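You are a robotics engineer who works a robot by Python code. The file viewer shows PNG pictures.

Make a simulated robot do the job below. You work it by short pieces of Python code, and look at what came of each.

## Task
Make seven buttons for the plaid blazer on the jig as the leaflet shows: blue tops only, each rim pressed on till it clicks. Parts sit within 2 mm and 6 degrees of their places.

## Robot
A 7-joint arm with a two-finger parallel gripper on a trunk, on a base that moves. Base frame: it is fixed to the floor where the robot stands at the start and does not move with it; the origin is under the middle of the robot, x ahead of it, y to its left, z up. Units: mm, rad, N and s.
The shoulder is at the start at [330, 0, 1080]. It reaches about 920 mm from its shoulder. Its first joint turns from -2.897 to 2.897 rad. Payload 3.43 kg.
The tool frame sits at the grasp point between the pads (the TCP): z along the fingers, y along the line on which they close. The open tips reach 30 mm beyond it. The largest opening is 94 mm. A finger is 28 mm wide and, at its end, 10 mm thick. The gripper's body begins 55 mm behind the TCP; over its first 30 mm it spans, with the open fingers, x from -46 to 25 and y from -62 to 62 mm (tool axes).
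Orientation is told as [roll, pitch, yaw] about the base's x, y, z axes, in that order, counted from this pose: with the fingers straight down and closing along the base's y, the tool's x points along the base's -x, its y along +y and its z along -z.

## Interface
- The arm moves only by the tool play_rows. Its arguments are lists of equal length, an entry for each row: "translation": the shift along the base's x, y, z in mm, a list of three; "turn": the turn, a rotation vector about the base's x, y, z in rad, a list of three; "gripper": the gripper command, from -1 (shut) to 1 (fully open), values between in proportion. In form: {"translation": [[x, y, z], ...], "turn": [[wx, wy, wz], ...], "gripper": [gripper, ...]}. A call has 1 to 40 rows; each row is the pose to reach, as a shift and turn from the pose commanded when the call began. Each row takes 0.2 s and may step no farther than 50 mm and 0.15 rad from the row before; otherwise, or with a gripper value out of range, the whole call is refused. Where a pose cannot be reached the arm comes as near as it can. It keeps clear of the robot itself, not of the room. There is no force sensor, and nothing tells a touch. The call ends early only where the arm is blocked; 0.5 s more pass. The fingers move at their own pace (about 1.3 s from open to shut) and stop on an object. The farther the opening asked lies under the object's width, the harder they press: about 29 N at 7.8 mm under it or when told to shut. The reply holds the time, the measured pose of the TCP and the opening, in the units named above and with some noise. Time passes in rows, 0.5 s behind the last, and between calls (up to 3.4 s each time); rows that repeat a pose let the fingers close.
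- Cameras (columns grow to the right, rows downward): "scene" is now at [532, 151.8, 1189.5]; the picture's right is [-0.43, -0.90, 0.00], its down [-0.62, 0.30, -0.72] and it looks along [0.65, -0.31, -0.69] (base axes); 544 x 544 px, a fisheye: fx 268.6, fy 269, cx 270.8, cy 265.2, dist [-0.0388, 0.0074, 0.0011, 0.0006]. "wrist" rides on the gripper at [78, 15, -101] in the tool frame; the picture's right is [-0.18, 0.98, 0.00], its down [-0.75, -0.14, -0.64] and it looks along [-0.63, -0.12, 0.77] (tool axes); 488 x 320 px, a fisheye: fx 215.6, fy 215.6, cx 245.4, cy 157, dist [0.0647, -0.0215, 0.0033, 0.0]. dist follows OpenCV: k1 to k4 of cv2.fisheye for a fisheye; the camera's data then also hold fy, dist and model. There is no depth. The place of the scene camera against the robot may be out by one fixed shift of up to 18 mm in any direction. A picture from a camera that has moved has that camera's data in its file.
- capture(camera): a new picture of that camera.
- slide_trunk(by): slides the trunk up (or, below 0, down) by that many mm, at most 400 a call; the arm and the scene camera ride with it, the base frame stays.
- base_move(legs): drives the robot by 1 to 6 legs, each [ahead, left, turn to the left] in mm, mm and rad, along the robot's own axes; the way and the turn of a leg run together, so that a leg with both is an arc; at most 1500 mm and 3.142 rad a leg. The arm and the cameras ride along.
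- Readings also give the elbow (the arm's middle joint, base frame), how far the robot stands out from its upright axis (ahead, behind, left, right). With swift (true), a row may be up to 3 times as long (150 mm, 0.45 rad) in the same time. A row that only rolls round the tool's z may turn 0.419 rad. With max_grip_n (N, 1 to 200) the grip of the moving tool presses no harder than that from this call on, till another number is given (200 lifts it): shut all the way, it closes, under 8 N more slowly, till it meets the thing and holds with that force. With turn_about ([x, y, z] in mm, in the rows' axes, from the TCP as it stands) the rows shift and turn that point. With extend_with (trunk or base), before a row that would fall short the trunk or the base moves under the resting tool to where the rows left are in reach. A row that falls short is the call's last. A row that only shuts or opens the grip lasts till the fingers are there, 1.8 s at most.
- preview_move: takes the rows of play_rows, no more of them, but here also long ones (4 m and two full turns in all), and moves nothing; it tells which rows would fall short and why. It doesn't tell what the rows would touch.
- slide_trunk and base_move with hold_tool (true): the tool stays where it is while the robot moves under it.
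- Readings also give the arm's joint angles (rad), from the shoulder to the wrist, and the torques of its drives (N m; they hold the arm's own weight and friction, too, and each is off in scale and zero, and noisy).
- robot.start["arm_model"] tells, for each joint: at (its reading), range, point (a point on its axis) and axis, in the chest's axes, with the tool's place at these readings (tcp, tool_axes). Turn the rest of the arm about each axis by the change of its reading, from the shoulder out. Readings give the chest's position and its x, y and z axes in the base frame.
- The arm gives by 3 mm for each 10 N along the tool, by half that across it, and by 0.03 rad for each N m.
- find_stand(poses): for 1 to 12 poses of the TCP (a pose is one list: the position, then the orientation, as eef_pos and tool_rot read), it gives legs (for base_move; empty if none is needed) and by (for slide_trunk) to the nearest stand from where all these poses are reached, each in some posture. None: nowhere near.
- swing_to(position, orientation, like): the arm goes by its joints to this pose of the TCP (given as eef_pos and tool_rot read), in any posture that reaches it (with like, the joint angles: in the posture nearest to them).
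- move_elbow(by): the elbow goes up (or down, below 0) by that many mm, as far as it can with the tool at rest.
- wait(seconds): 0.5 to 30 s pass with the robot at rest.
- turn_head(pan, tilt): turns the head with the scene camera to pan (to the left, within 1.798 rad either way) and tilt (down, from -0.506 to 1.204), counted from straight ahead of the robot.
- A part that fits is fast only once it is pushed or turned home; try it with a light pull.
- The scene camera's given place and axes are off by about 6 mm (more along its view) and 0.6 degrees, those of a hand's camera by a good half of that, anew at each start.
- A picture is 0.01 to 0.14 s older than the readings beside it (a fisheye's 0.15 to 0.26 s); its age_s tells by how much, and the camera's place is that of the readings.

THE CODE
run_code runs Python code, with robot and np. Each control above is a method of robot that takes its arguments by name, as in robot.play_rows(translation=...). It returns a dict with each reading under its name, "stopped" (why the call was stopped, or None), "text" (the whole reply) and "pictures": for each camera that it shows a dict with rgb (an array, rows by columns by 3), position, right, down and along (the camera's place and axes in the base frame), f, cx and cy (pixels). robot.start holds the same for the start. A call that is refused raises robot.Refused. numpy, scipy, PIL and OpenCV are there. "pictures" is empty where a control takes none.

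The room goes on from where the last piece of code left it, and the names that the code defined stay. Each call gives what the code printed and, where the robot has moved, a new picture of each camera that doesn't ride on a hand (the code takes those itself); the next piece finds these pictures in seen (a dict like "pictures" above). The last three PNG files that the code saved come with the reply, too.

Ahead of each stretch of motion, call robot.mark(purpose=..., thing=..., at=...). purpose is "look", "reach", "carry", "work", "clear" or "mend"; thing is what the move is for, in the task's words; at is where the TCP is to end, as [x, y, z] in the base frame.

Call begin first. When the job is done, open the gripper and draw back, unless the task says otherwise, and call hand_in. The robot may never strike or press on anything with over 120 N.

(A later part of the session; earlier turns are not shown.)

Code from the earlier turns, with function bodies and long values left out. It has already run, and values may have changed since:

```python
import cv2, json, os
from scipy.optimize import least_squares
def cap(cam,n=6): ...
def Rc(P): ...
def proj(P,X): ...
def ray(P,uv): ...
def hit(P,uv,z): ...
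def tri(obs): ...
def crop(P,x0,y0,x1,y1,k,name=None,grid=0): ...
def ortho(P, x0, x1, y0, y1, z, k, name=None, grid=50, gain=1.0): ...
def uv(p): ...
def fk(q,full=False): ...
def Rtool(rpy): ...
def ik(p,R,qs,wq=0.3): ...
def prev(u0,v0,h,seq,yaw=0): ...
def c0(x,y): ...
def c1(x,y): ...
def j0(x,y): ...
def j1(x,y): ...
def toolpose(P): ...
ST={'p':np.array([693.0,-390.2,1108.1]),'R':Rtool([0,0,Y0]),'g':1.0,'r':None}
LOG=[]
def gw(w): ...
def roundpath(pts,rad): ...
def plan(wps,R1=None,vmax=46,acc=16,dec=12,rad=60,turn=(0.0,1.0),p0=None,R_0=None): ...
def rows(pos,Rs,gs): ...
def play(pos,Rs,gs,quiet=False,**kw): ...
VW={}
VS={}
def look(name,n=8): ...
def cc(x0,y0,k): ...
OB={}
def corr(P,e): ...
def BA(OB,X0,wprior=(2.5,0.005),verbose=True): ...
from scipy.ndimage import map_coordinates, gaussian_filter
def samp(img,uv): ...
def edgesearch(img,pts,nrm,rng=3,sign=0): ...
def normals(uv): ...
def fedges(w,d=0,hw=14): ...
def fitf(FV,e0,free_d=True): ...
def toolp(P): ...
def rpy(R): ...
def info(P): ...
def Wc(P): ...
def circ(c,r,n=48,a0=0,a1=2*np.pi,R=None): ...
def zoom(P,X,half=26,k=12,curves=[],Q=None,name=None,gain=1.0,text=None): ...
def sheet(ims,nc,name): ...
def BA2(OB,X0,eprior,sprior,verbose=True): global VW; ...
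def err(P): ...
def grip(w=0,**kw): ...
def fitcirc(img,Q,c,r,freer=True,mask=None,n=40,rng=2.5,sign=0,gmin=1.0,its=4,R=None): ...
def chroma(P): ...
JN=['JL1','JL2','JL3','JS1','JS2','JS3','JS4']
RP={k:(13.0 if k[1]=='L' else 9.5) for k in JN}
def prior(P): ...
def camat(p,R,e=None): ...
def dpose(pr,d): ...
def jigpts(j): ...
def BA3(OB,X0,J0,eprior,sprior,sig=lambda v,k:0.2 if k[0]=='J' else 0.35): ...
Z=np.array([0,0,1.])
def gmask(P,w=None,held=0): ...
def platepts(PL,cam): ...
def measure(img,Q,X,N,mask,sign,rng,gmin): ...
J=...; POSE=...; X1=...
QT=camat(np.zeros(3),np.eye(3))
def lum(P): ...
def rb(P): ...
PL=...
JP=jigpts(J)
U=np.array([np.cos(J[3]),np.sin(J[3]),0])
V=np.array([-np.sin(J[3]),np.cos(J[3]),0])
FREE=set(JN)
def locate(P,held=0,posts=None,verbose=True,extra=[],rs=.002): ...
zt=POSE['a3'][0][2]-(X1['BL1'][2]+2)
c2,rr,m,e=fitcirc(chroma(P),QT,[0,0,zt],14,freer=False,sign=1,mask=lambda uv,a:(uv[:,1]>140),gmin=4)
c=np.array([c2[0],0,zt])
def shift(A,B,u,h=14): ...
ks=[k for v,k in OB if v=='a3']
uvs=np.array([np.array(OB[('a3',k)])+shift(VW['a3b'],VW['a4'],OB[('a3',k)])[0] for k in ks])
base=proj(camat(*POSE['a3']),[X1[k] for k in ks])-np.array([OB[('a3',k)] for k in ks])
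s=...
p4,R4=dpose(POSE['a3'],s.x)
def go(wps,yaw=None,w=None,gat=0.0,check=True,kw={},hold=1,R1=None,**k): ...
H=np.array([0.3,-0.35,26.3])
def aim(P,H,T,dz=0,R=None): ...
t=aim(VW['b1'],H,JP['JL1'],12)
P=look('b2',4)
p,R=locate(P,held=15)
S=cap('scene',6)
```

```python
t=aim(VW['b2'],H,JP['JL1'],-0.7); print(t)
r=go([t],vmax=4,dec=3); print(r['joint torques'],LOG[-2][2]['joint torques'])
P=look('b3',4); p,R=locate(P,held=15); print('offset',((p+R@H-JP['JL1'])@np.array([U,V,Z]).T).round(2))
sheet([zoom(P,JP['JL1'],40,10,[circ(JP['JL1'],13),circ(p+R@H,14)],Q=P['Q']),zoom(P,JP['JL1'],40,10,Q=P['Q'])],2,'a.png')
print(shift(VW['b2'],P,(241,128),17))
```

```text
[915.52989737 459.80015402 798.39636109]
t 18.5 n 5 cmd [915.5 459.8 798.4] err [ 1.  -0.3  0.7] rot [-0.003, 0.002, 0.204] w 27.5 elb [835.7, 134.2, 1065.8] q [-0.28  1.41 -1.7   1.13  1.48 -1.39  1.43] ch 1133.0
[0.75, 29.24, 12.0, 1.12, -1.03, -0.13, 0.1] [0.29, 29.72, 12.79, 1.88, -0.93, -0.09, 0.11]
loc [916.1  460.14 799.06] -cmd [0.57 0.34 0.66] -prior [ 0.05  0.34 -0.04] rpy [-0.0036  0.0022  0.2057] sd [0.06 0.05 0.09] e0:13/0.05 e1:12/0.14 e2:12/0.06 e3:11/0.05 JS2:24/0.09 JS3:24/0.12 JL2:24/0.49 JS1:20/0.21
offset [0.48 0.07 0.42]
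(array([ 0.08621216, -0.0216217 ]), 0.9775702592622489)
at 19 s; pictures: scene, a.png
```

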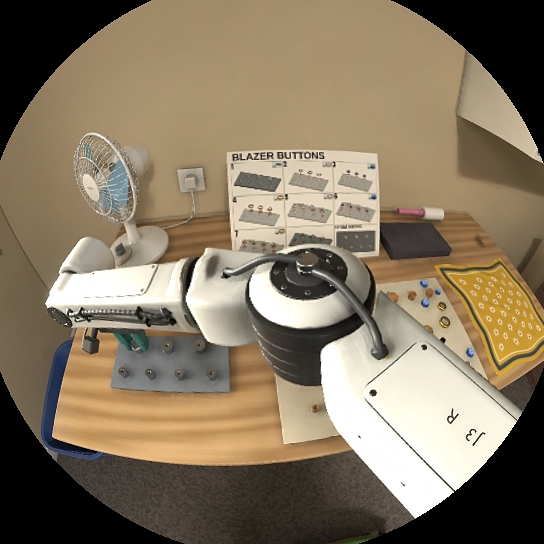

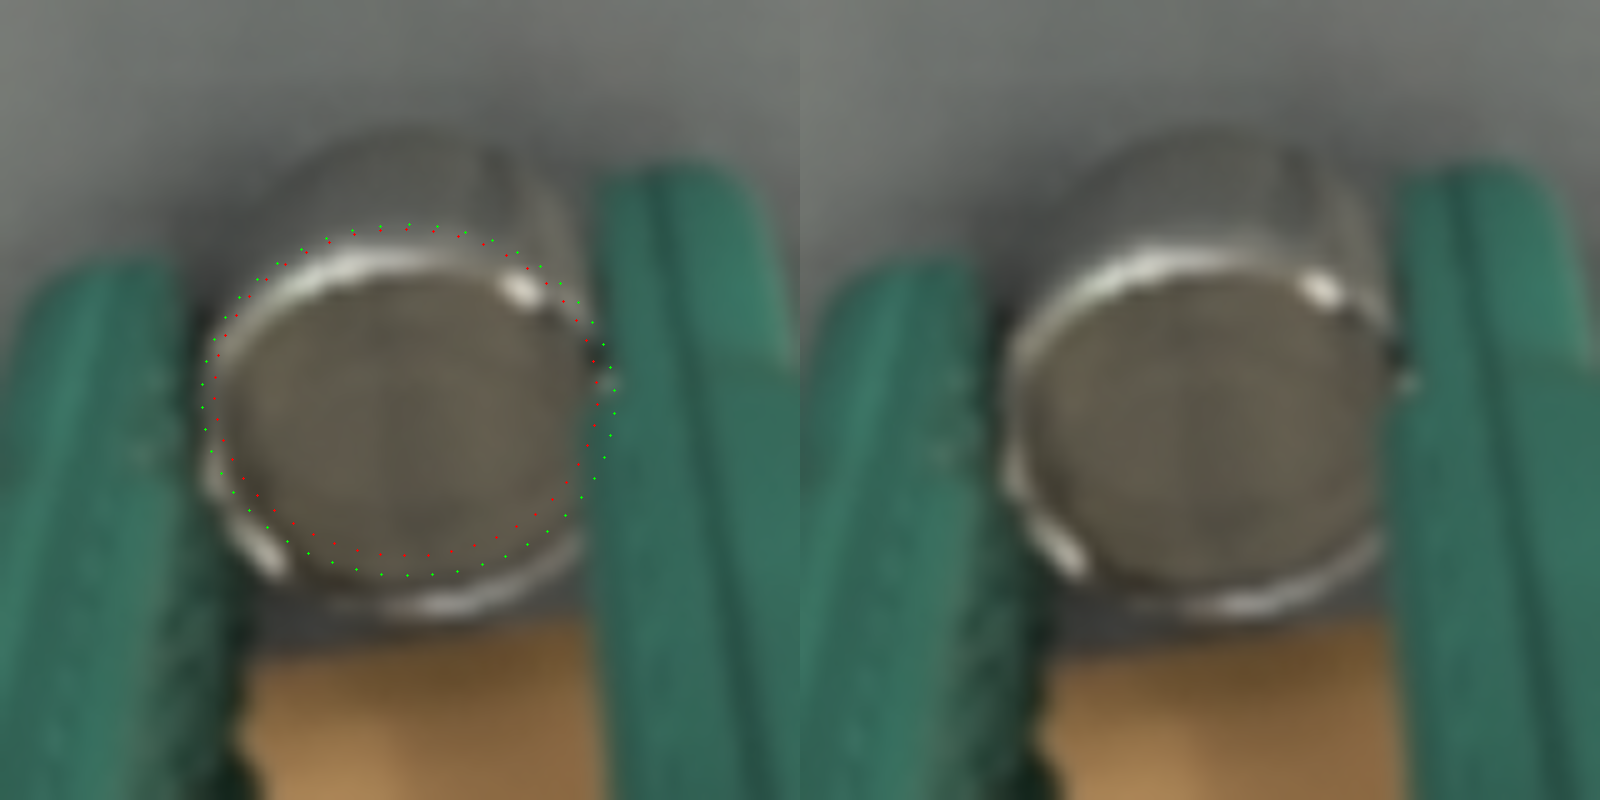

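```python
robot.mark(purpose='clear',thing='first large back',at=(ST['p']+[0,0,30]).round().tolist())
r=grip(44)
P=look('b4',4); p,R=locate(P,held=0,posts=FREE-{'JL1'}); FREE.discard('JL1')
c=JP['JL1']
ims=[zoom(P,c,40,10,[circ(c,14),circ(c+Z*4.5,14)],Q=P['Q'])]
robot.mark(purpose='reach',thing='second large back',at=[859,23,792])
p=ST['p'].copy(); c=X1['BL2']
r=go([p+Z*45,[c[0],c[1],843],[c[0],c[1],815]],rad=[32,28],acc=14,dec=9)
P=look('c1',4); Q=camat(*prior(P)); print(prior(P)[0]-ST['p'])
ims.append(zoom(P,c,40,10,[circ(c+Z*2.25,14),circ(c-Z*2.25,14)],Q=Q))
sheet(ims,2,'a.png'); crop(P,0,0,488,320,3,'b.png',20);
```

```text
t 19.3 n 1 cmd [915.5 459.8 798.4] err [ 0.3 -0.3 -0.9] rot [-0.005, 0.004, 0.203] w 43.6 elb [837.4, 130.1, 1067.9] q [-0.28  1.4  -1.7   1.13  1.48 -1.39  1.43] ch 1132.9
loc [916.59 460.   796.69] -cmd [ 1.06  0.2  -1.71] -prior [ 0.27  0.48 -1.44] rpy [-0.0047  0.0027  0.2049] sd [0.06 0.05 0.09] e0:13/0.07 e1:14/0.17 e2:11/0.03 e3:10/0.07 JS2:24/0.17 JS3:24/0.21 JL2:18/0.31 JS1:19/0.20
t 22.7 n 16 cmd [858.8  22.7 815. ] err [ 0.5 -0.2 -1. ] rot [0.001, 0.0, 0.203] w 43.6 elb [818.0, -307.5, 1103.9] q [ 0.99  1.56 -1.98  2.49  1.23 -1.34  1.55] ch 1126.0
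[ 0.60557693 -0.15123176 -0.74265853]
at 23 s; pictures: scene, a.png, b.png
```

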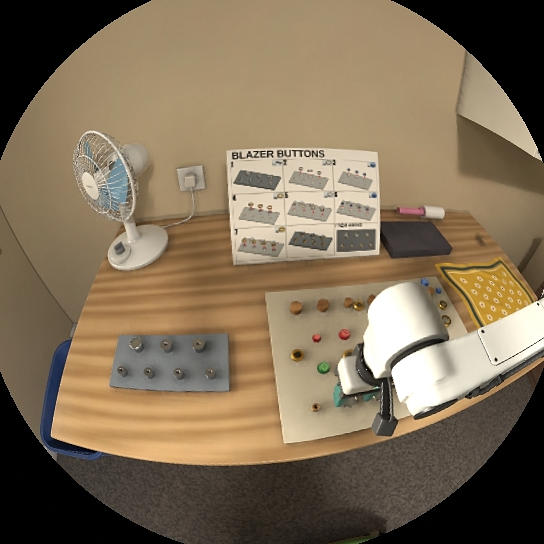

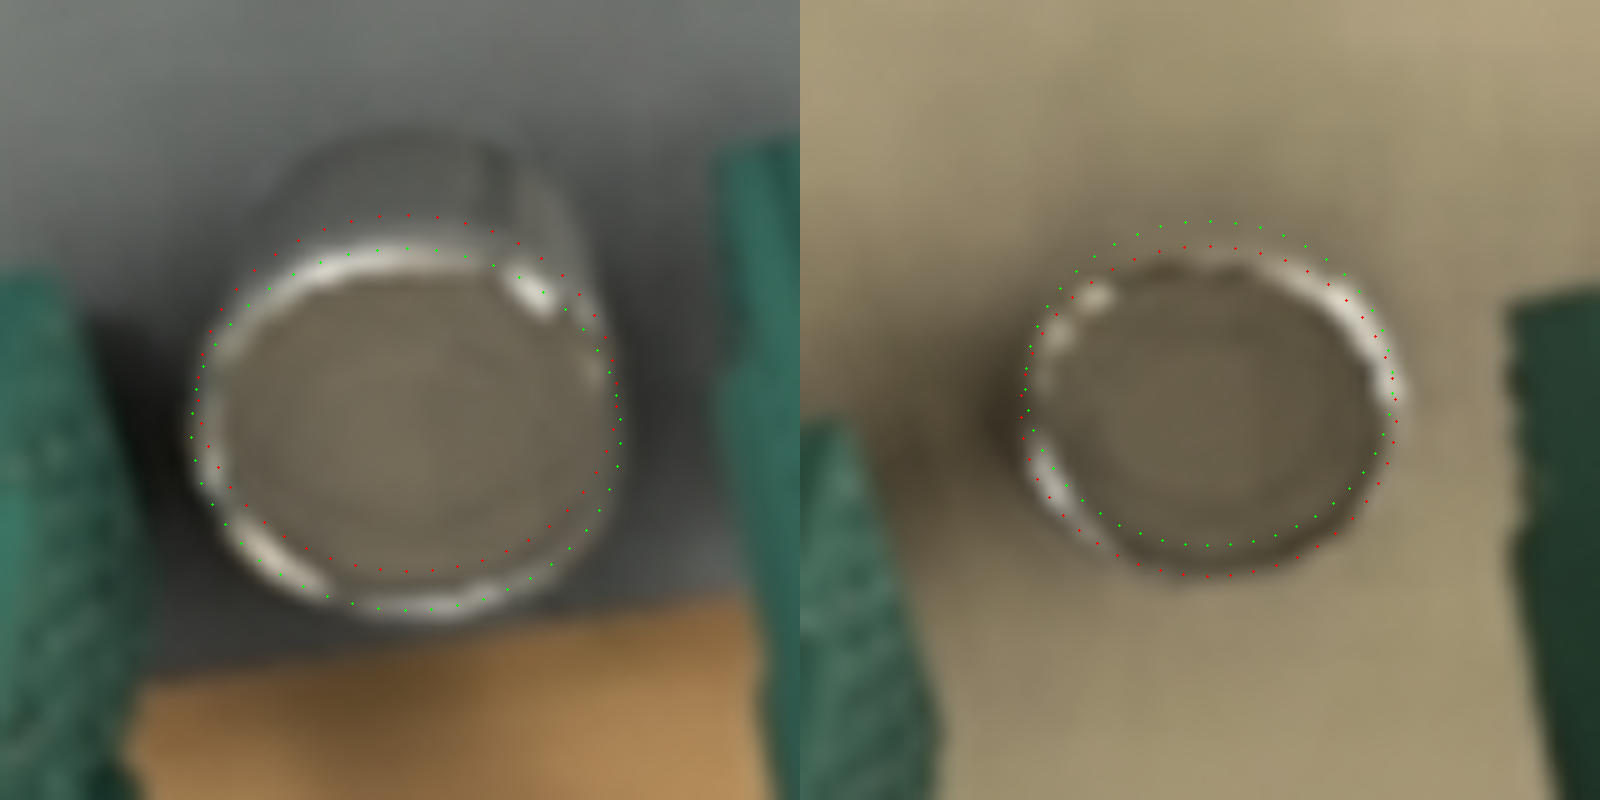

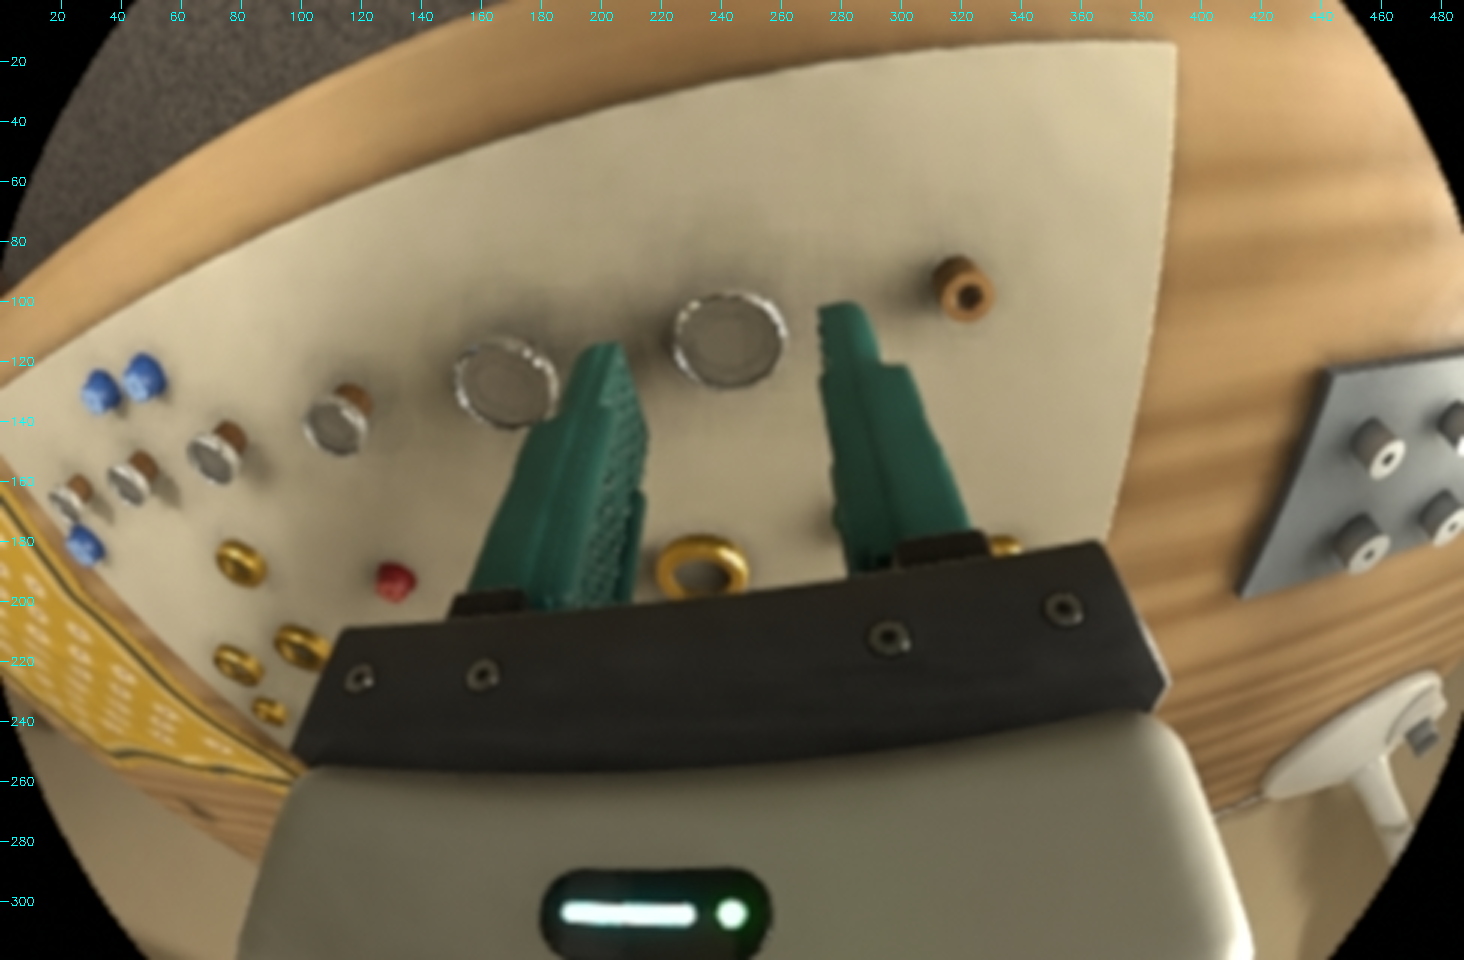

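```python
def descend_grip(t,force,**k):
    pos,Rs=plan([t],None,**k); n=len(pos); a=pos[-2] if n>1 else ST['p']; b=pos[-1]
    pos=np.vstack([pos[:-1],a+(b-a)*0.9,b,b]); Rs=Rs+[Rs[-1]]*2; gs=[ST['g']]*(len(pos)-1)+[-1]
    return play(pos,Rs,gs,max_grip_n=force)
P=VW['c1']; p,R=prior(P); c=X1['BL2']+0.3*V
t=ST['p']+(c-(p+R@[0,0,0])); t[2]=794.8; print(t)
r=descend_grip(t,12,dec=8)
P=look('c2',4); pg,Rg=prior(P); print('back in tool',((c-pg)@Rg).round(2),pg-ST['p'])
robot.mark(purpose='carry',thing='second large back to the jig',at=[931,391,800])
p=ST['p'].copy(); T=JP['JL2']
r=go([p+Z*50,[T[0],T[1],845],[T[0],T[1],814]],rad=[35,28],acc=12,dec=8,hold=2)
P=look('c3',4); p,R=locate(P,held=15)
hz=((c-pg)@Rg)[2]; cc_=np.array([0.0,-0.35,hz])
ims=[zoom(VW[v],[0,0,25],32,12,[circ(cc_-Z*2.25,14.0,24),circ(cc_+Z*2.25,14.0,24)],Q=QT) for v in ['c2','c3']]
cc_=np.array([0.3,-0.35,24.4]); ims+=[zoom(VW[v],[0,0,25],32,12,[circ(cc_-Z*2.25,14.0,24),circ(cc_+Z*2.25,14.0,24)],Q=QT) for v in ['a4','b2']]
sheet(ims,2,'a.png')
c=JP['JL1']; sheet([zoom(P,c,30,12,[circ(c,13),circ(c+Z*4.5,14)],Q=P['Q']),zoom(P,c,30,12,Q=P['Q'])],2,'b.png')
```

```text
[858.08986596  23.14195847 794.8       ]
t 25.3 n 5 cmd [858.1  23.1 794.8] err [-0.4 -1.6 -0.2] rot [0.0, 0.001, 0.203] w 27.5 elb [818.8, -307.4, 1090.7] q [ 0.98  1.52 -2.03  2.47  1.18 -1.33  1.55] ch 1126.0
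back in tool [-0.99  1.02 27.22] [-0.12709527 -1.35464013  0.15489259]
t 28.8 n 17 cmd [930.5 391.  814. ] err [-0.5  1.7 -1.1] rot [0.0, 0.001, 0.203] w 27.5 elb [876.8, 58.1, 1083.9] q [-0.05  1.46 -1.74  1.44  1.48 -1.39  1.51] ch 1129.0
loc [931.37 391.13 813.62] -cmd [ 0.83  0.17 -0.38] -prior [ 0.79 -0.96 -0.4 ] rpy [0.0005 0.0017 0.2051] sd [0.07 0.07 0.06] e0:7/0.06 e1:8/0.09 e2:14/0.06 e3:11/0.08 JS2:19/0.26 JL3:24/0.41 JS3:24/0.19 JS4:24/0.12 JS1:15/0.19
at 29 s; pictures: scene, a.png, b.png
```

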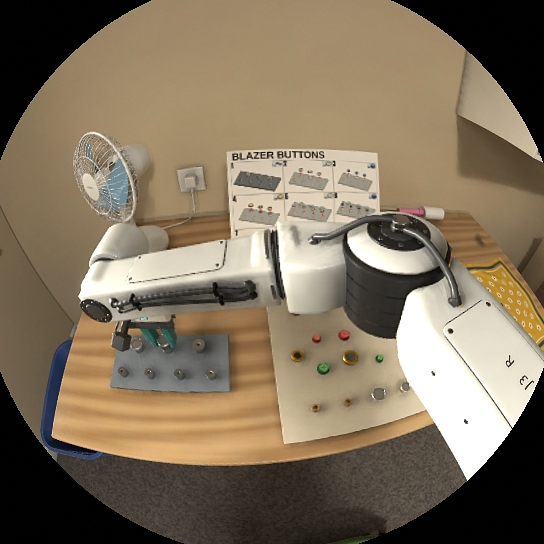

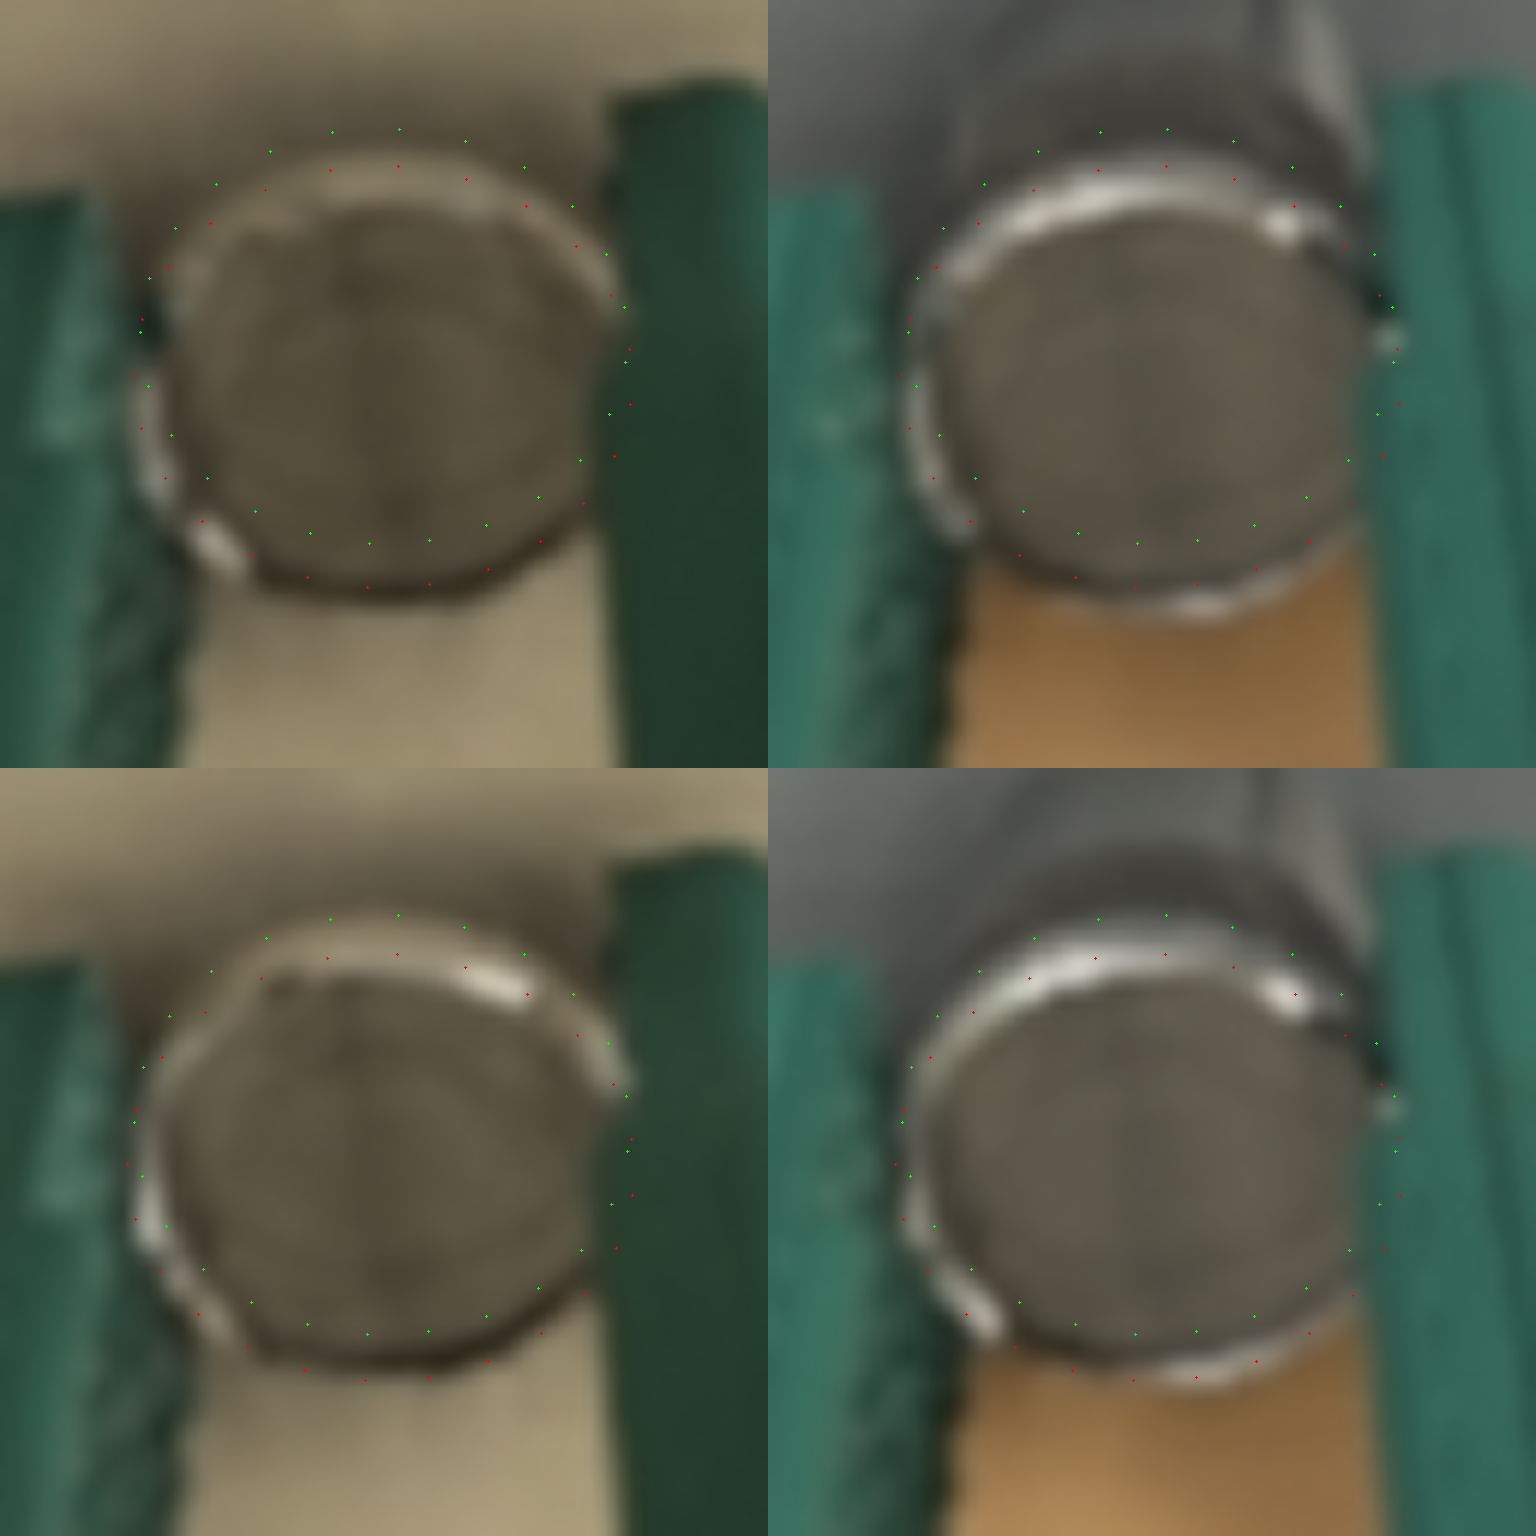

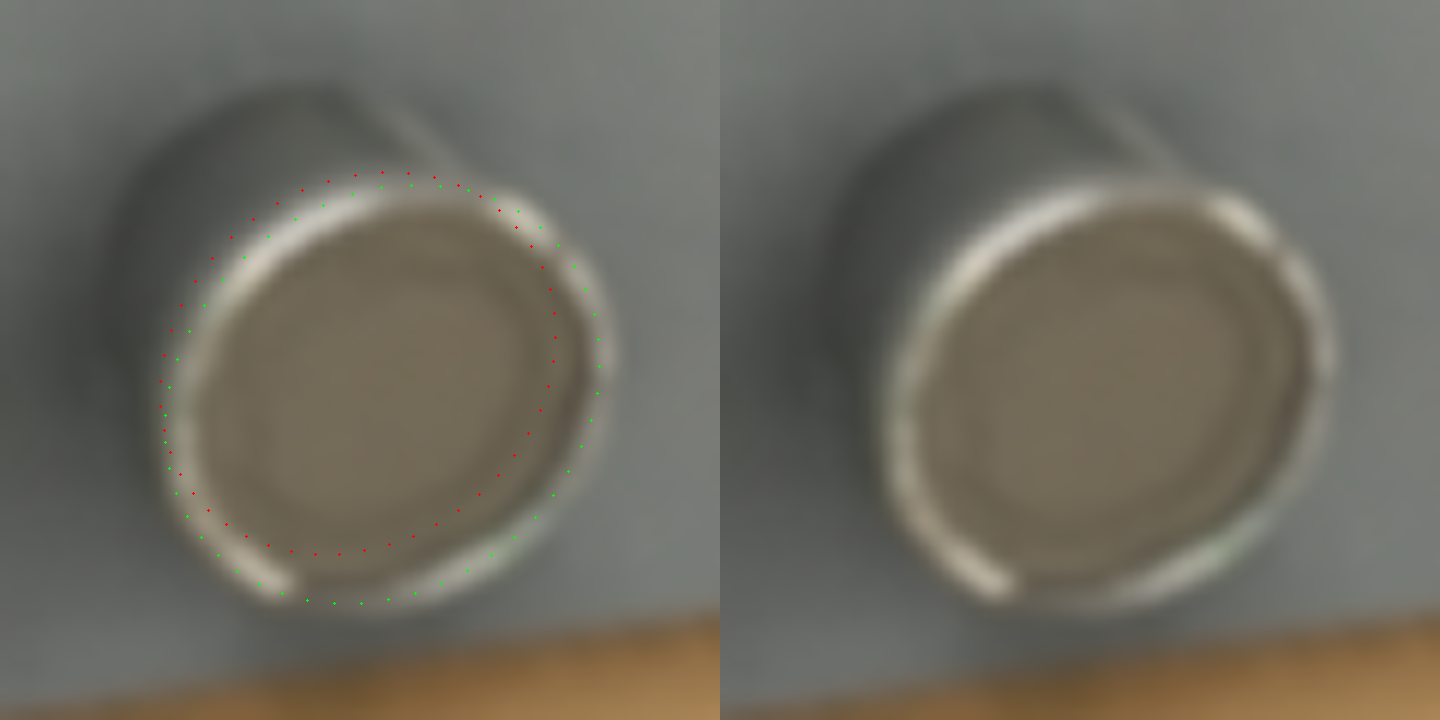

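```python
def offs(P,H,T):
    p,R=P['pose']; o=((p+R@H-T)@np.array([U,V,Z]).T).round(2); print('offset u,v,z',o); return o
H=np.array([-1.2,-0.35,28.7]); offs(VW['c3'],H,JP['JL2'])
t=aim(VW['c3'],H,JP['JL2'],-0.3)
r=go([t],vmax=5,dec=3,acc=8)
P=look('c4',4); p,R=locate(P,held=15); o=offs(P,H,JP['JL2']); print(shift(VW['c3'],P,(241,128),17))
ims=[zoom(P,JP['JL2'],40,10,[circ(JP['JL2'],13),circ(JP['JL2']+5.3*Z,14)],Q=P['Q'])]
if o[2]<1.5:
    robot.mark(purpose='clear',thing='second large back',at=(ST['p']+[0,0,30]).round().tolist())
    r=grip(44); FREE.discard('JL2')
    P=look('c5',4); p,R=locate(P); offs(P,H,JP['JL2'])
    ims.append(zoom(P,JP['JL2'],40,10,[circ(JP['JL2'],13),circ(JP['JL2']+5.3*Z,14)],Q=P['Q']))
sheet(ims,2,'a.png')
```

```text
offset u,v,z [ 2.   -0.36 12.58]
t 30.0 n 5 cmd [928.5 390.9 801.1] err [ 1.   0.8 -0.8] rot [0.0, 0.001, 0.203] w 27.5 elb [874.6, 58.8, 1073.4] q [-0.05  1.44 -1.75  1.44  1.46 -1.38  1.51] ch 1128.9
loc [929.53 391.1  801.28] -cmd [1.02 0.22 0.16] -prior [ 0.63 -1.11  0.29] rpy [0.001  0.0003 0.2051] sd [0.05 0.06 0.06] e0:7/0.10 e1:7/0.12 e2:14/0.09 e3:11/0.05 JS2:22/0.17 JL3:24/0.55 JS3:24/0.19 JS4:24/0.12 JS1:17/0.15
offset u,v,z [0.23 0.02 0.24]
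(array([-0.02511597,  0.03888702]), 0.9746042978360768)
t 30.7 n 1 cmd [928.5 390.9 801.1] err [0.5 1.6 1.3] rot [0.0, 0.001, 0.203] w 43.7 elb [874.6, 58.8, 1073.4] q [-0.05  1.44 -1.75  1.44  1.46 -1.38  1.51] ch 1129.0
loc [929.65 391.44 800.72] -cmd [ 1.14  0.56 -0.41] -prior [ 0.28 -1.21 -1.25] rpy [0.0004 0.0017 0.2052] sd [0.05 0.06 0.06] e0:7/0.08 e1:5/0.07 e2:14/0.12 e3:11/0.07 JS2:22/0.22 JL3:17/0.58 JS3:24/0.17 JS4:24/0.10 JS1:17/0.19
offset u,v,z [ 0.39  0.31 -0.33]
at 31 s; pictures: scene, a.png
```

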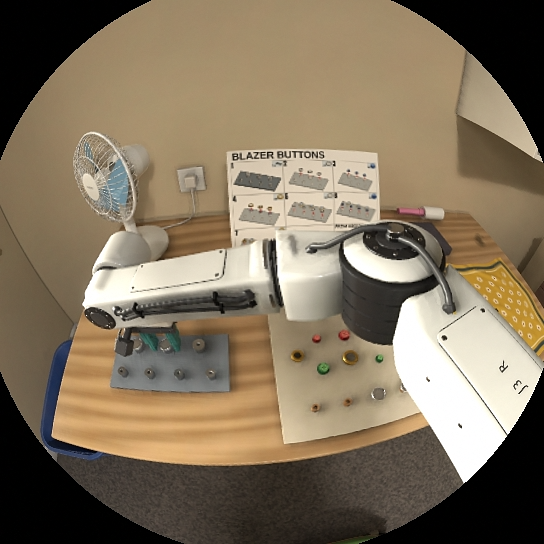

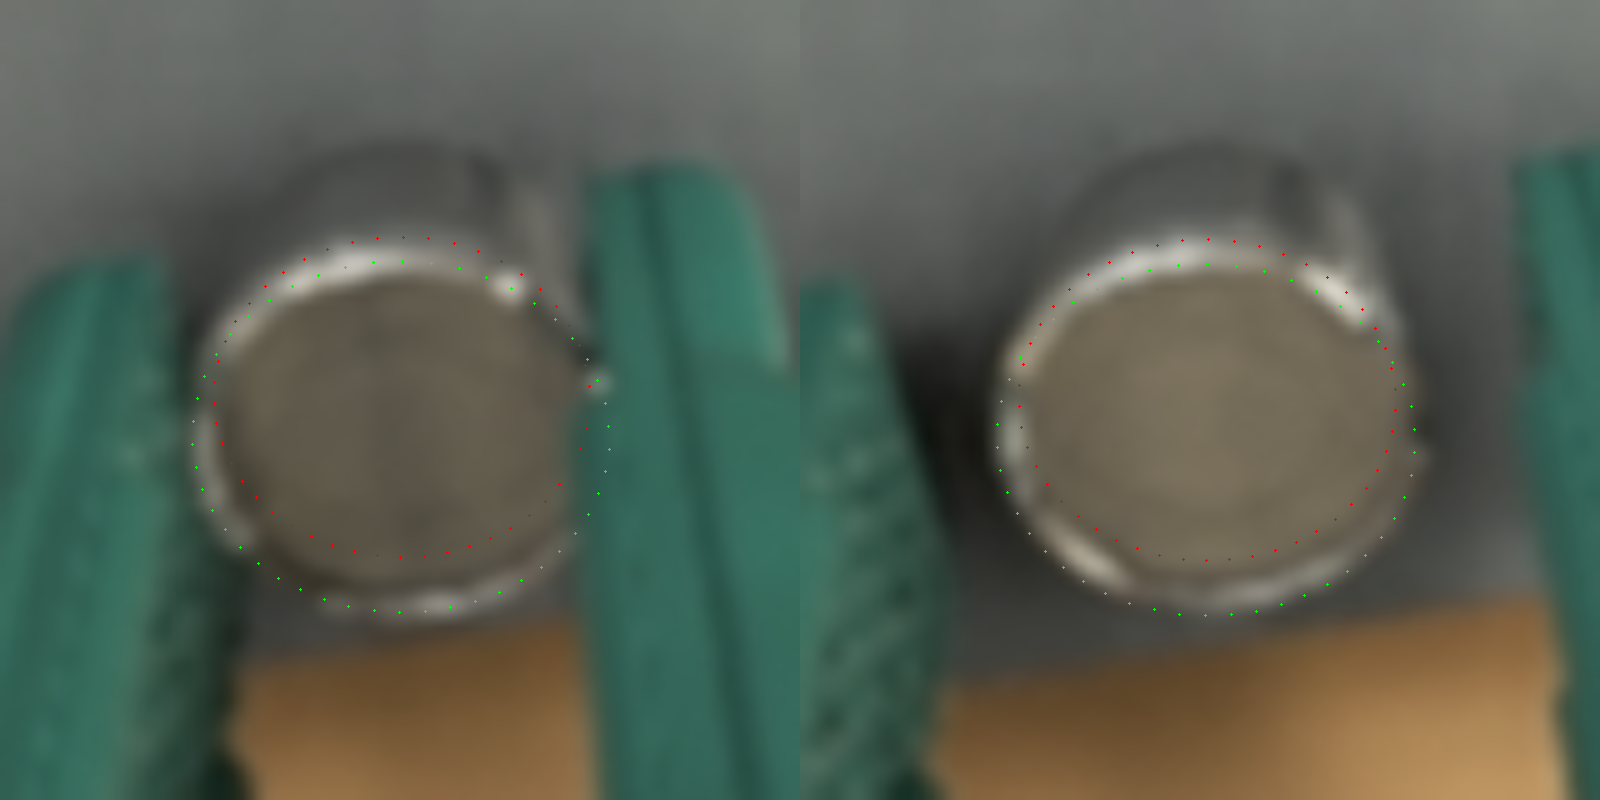

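```python
robot.mark(purpose='reach',thing='third large back',at=[872,-38,794])
p=ST['p'].copy(); c=X1['BL3']
r=go([p+Z*42,[c[0]+25,c[1]+150,843],[c[0],c[1],843],[c[0],c[1],815]],rad=[30,100,28],acc=14,dec=9,hold=2)
P=look('d1',4); Q=camat(*prior(P)); print(prior(P)[0]-ST['p'])
ims=[zoom(P,c,30,12,[circ(c+Z*2.25,14),circ(c-Z*2.25,14)],Q=Q)]
c=X1['BL2']; ims.append(zoom(VW['c1'],c,30,12,[circ(c+Z*2.25,14),circ(c-Z*2.25,14)],Q=camat(*prior(VW['c1']))))
sheet(ims,2,'a.png'); crop(P,0,0,488,320,3,'b.png',20);
```

```text
t 34.2 n 17 cmd [871.8 -38.  815. ] err [ 0.5 -0.4  0. ] rot [0.0, 0.001, 0.203] w 43.7 elb [775.8, -352.0, 1115.8] q [ 1.16  1.57 -1.99  2.48  1.23 -1.32  1.37] ch 1129.5
[ 0.16242317 -0.46073611  0.05881392]
at 34 s; pictures: scene, a.png, b.png
```

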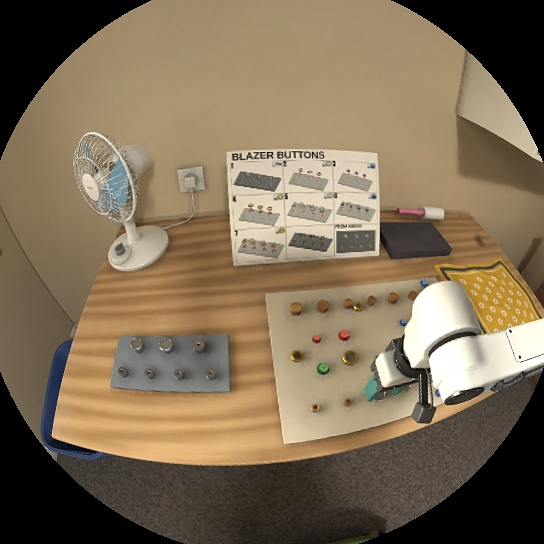

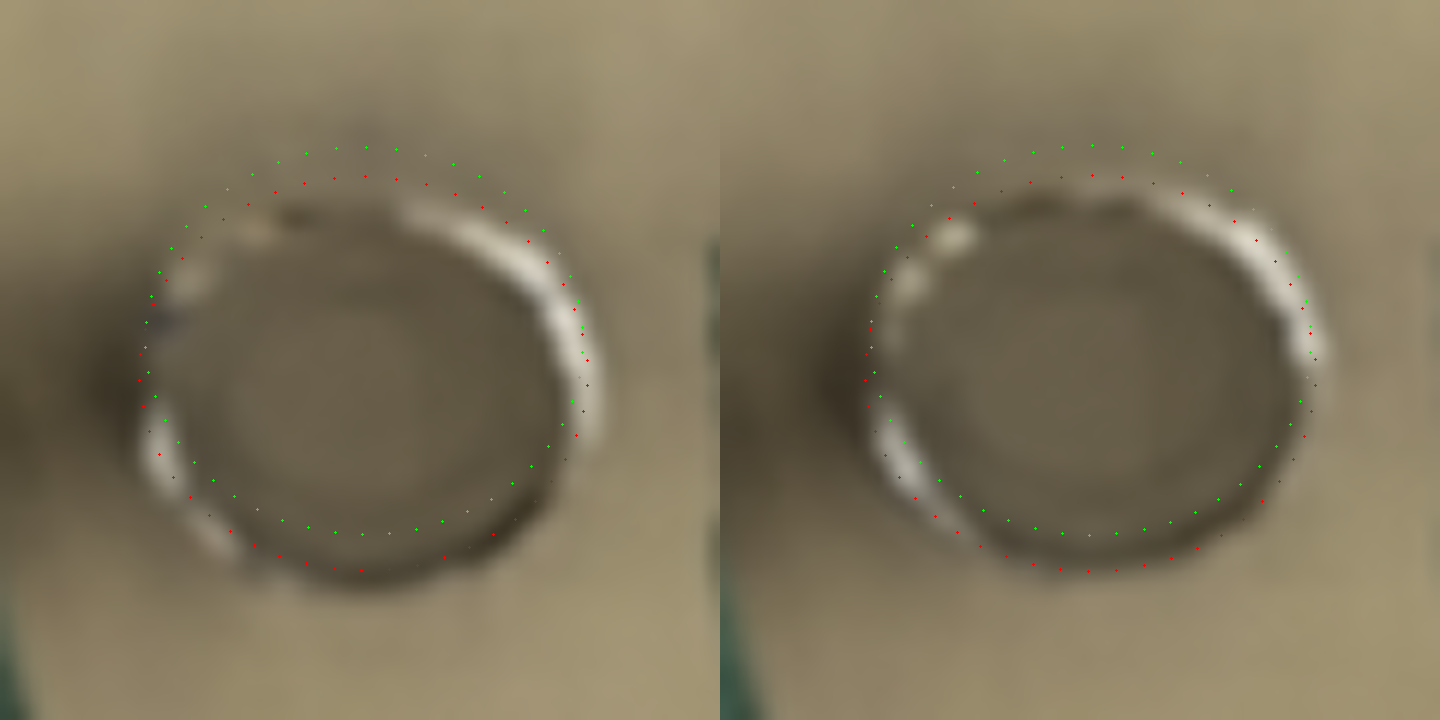

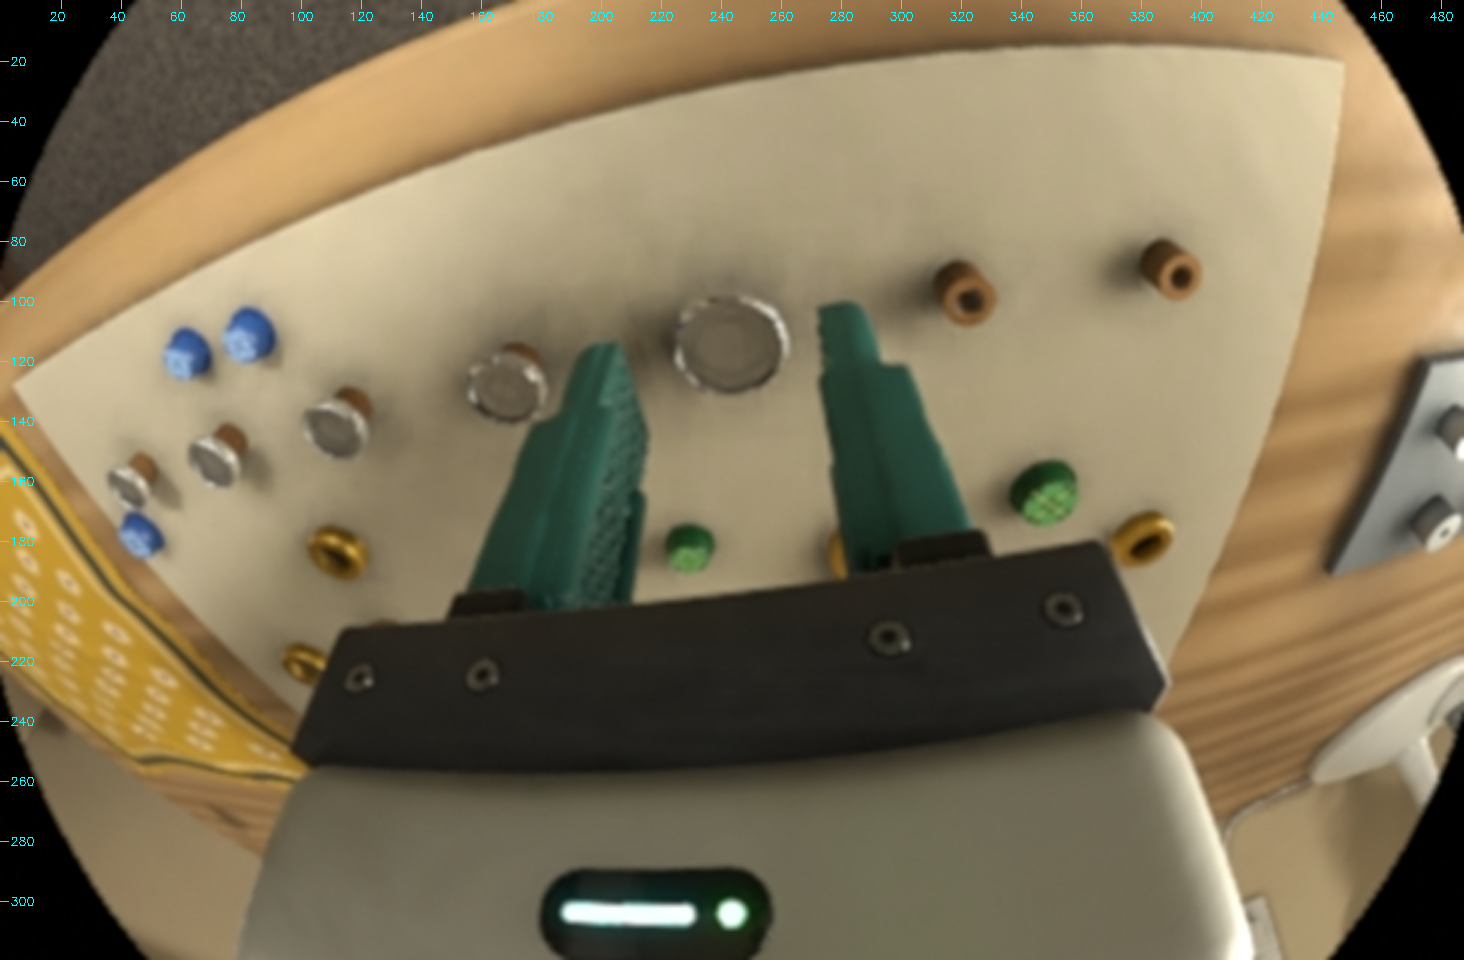

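```python
ims=[]
for v,k in [('d1','gr1'),('d1','gr2'),('d1','TS3'),('d1','TL3'),('a2','gr1'),('d1','RS1'),('c1','RL1'),('d1','RS3'),('a2','RL2'),('c1','TS3'),('a3','red3'),('c2','gr2')]:
    P=VW[v]; ims.append(zoom(P,X1[k],17,12,Q=camat(*prior(P)),text=v+' '+k,gain=1.2))
sheet(ims,4,'a.png')
# mat model: centre of near-left corner, heading, length, depth, z
def matpts(M):
    x,y,th,L,Dp,z=M; u=np.array([np.cos(th),np.sin(th),0]); v=np.array([-np.sin(th),np.cos(th),0]); o=np.array([x,y,z]); 
    a=np.linspace(.02,.98,50)[:,None]; b=np.linspace(.02,.98,36)[:,None]
    return [(o-v*L*a,-u),(o+u*Dp-v*L*a,u),(o+u*Dp*b,v),(o-v*L+u*Dp*b,-v)]
MM=np.array([X1['mat0'][0],X1['mat0'][1],0.2148,501,350,X1['mat0'][2]])
def matimg(P): a=P['rgbf']; return gaussian_filter(100*(a[...,0]-a[...,1])/(a.sum(2)/3+10),0.4)
def matmeas(P,Q,MM,rng,held=0):
    mk=gmask(P,held=held).astype(np.uint8); img=matimg(P); out=[]
    for k in X1:
        if k[0] in 'TRP' and k not in GONE: cv2.fillConvexPoly(mk,cv2.convexHull(proj(Q,np.r_[circ(X1[k]+Z*12,20,12),circ(X1[k]-Z*6,20,12)]).round().astype(np.int32)),1)
    for i,(X,n) in enumerate(matpts(MM)):
        ok,m,nn=measure(img,Q,X,np.tile(n,(len(X),1)),mk>0,1,rng,1.5); ok&=np.linalg.norm(X-Q['position'],axis=1)<520; out.append((i,ok,m,nn))
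    return out
GONE=set()
vs=['a1','a2','a3','a4','c1','c2','d1','b1','c3']; ds={v:np.zeros(6) for v in vs}
PRI={v:(VW[v]['pose'] if 'pose' in VW[v] else prior(VW[v])) for v in vs}
SGP={v:(np.array([.15,.15,.15,.001,.001,.001]) if 'pose' in VW[v] else np.array([.7,.7,.7 if v in('a4','c1','c2','d1') else 2,.002,.002,.002])) for v in vs}
for it in range(3):
    MS={v:matmeas(VW[v],camat(*dpose(PRI[v],ds[v])),MM,3 if it==0 else 1.5,held=15) for v in vs}
    def f(x,det=False):
        mp=matpts(x[:6]); out=[]
        for j,v in enumerate(vs):
            d=x[6+6*j:12+6*j]; Q=camat(*dpose(PRI[v],d))
            for i,ok,m,nn in MS[v]:
                rr=((proj(Q,mp[i][0])-m)*nn).sum(1)[ok]; out.append(np.arcsinh(rr/.4))
                if det and ok.any(): print(v,i,ok.sum(),np.median(rr).round(2),rr.std().round(2),end=' | ')
            out.append(d/SGP[v])
        return np.concatenate(out+[[(x[4]-350)/5]])
    s=least_squares(f,np.r_[MM,np.concatenate([ds[v] for v in vs])],x_scale='jac'); MM=s.x[:6]; ds={v:s.x[6+6*j:12+6*j] for j,v in enumerate(vs)}
f(s.x,True); print(); print(MM.round(3),np.sqrt(np.diag(np.linalg.inv(s.jac.T@s.jac)))[:6].round(2))
for v in vs: print(v,ds[v].round(4),(dpose(PRI[v],ds[v])[0]-VW[v]['cmd'][0]).round(2))
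```

```text
a1 0 49 0.0 0.12 | a1 2 12 0.05 0.14 | a2 0 38 -0.02 0.13 | a2 2 10 0.05 0.17 | a2 3 2 -0.04 0.14 | a3 0 33 -0.01 0.12 | a3 2 9 -0.05 0.14 | a3 3 4 -0.04 0.11 | a4 0 33 0.01 0.1 | a4 2 12 -0.02 0.14 | a4 3 5 -0.15 0.13 | c1 0 44 0.03 0.09 | c1 2 17 -0.04 0.11 | c1 3 17 0.03 0.15 | c2 0 40 0.01 0.11 | c2 2 17 -0.0 0.11 | c2 3 12 -0.08 0.16 | d1 0 50 -0.0 0.1 | d1 2 28 -0.04 0.11 | d1 3 19 0.01 0.11 | b1 1 12 -0.02 0.12 | b1 2 26 -0.03 0.17 | c3 1 15 0.0 0.1 | c3 2 23 -0.01 0.09 | 
[772.652 135.146   0.216 515.18  356.199 750.812] [0.28 0.29 0.   1.52 0.56 0.26]
a1 [ 0.3742  0.7055  1.2444  0.0008 -0.0003 -0.0003] [-1.32  1.32  0.18]
a2 [ 0.7249  0.7388  1.126   0.0007 -0.0001  0.0007] [0.16 1.11 0.15]
a3 [-0.4429  0.465   0.1228  0.0006  0.0006 -0.0003] [ 0.31  0.92 -0.41]
a4 [-0.3881  0.1614 -0.4506  0.0015  0.0011 -0.0001] [ 0.31  0.83 -1.33]
c1 [-0.4678 -0.1565  0.6336 -0.002   0.0007 -0.    ] [ 0.14 -0.31 -0.11]
c2 [ 0.5544  0.009  -0.8278  0.0011  0.002   0.0002] [ 0.43 -1.35 -0.67]
d1 [-0.392  -1.1867 -0.5922 -0.0036  0.0016  0.0001] [-0.23 -1.65 -0.53]
b1 [ 0.0064 -0.0133  0.0276 -0.0004  0.0002  0.0002] [-0.01  0.42  0.61]
c3 [-0.0047 -0.0205  0.0152 -0.0003  0.0003  0.0001] [ 0.83  0.15 -0.36]
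at 34 s; pictures: a.png
```

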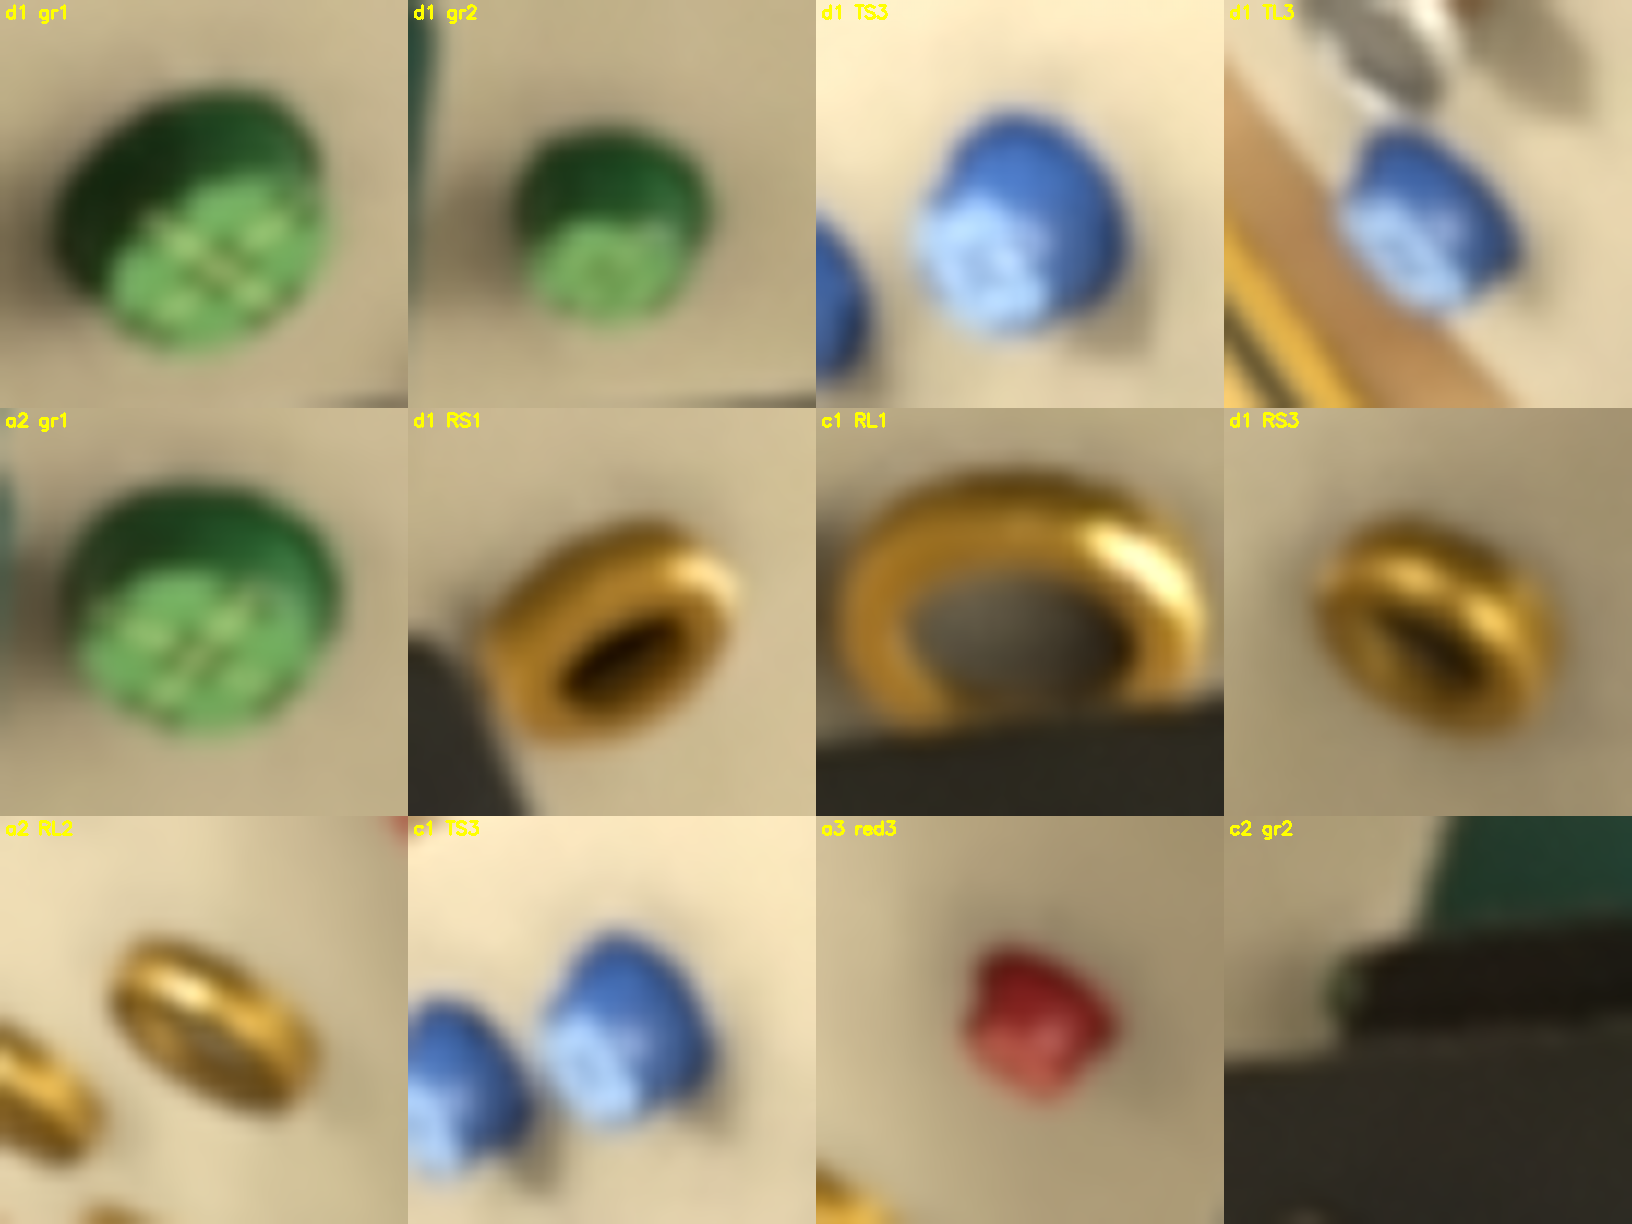

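```python
P=VW['d1']; Q=camat(*dpose(PRI['d1'],ds['d1'])); mk=gmask(P)
a=P['rgbf']
for i,(X,n) in enumerate(matpts(MM)):
    res=[]
    for nm,img,sg in [('chr',matimg(P),1),('G',a[...,1],-1),('B',a[...,2],-1),('B2.2',255*(a[...,2]/255)**2.2,-1),('R-B',a[...,0]-a[...,2],1),('R-G',a[...,0]-a[...,1],1)]:
        ok,m,nn=measure(img,Q,X,np.tile(n,(len(X),1)),mk,sg,2.5,2)
        if ok.any():
            o=((m-proj(Q,X))*nn).sum(1)[ok]; res.append((nm,[float(np.median(z).round(2)) for z in np.array_split(o,3)]))
    print(i,res)
crop(P,0,105,70,215,9,'a.png',10); crop(P,400,0,488,110,9,'b.png',10)
# profile across a high-contrast edge (dark rail to white housing)
print(a[248:268,200].round(0).T)
```

```text
0 [('chr', [-0.02, 0.02, 0.0]), ('G', [-0.76, -0.61, -0.5]), ('B', [-0.72, -0.57, -0.46]), ('B2.2', [-0.99, -0.87, -0.65]), ('R-B', [1.45, 0.72, 0.47]), ('R-G', [0.46, 0.14, 0.17])]
1 []
2 [('chr', [-0.04, 0.06, 0.1]), ('G', [-0.27, -0.21, -0.23]), ('B', [-0.27, -0.23, -0.2]), ('B2.2', [-0.39, -0.38, -0.38]), ('R-B', [-0.21, -0.04, -0.16]), ('R-G', [-0.24, -0.27, -0.16])]
3 [('chr', [-0.07, 0.06, 0.04]), ('G', [-0.45, -0.28, -0.31]), ('B', [-0.42, -0.25, -0.3]), ('B2.2', [-0.62, -0.49, -0.49]), ('R-B', [-0.07, -0.11, 0.04]), ('R-G', [-0.28, -0.24, -0.15])]
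[[32. 31. 29. 27. 25. 24. 23. 21. 24. 36. 50. 59. 64. 70. 74. 79. 84. 91. 94. 99.]
 [31. 31. 29. 26. 25. 23. 22. 20. 23. 34. 47. 55. 60. 65. 69. 74. 80. 86. 90. 93.]
 [27. 27. 26. 23. 22. 20. 19. 16. 18. 26. 37. 42. 45. 49. 52. 57. 61. 66. 70. 74.]]
at 34 s; pictures: a.png, b.png
```

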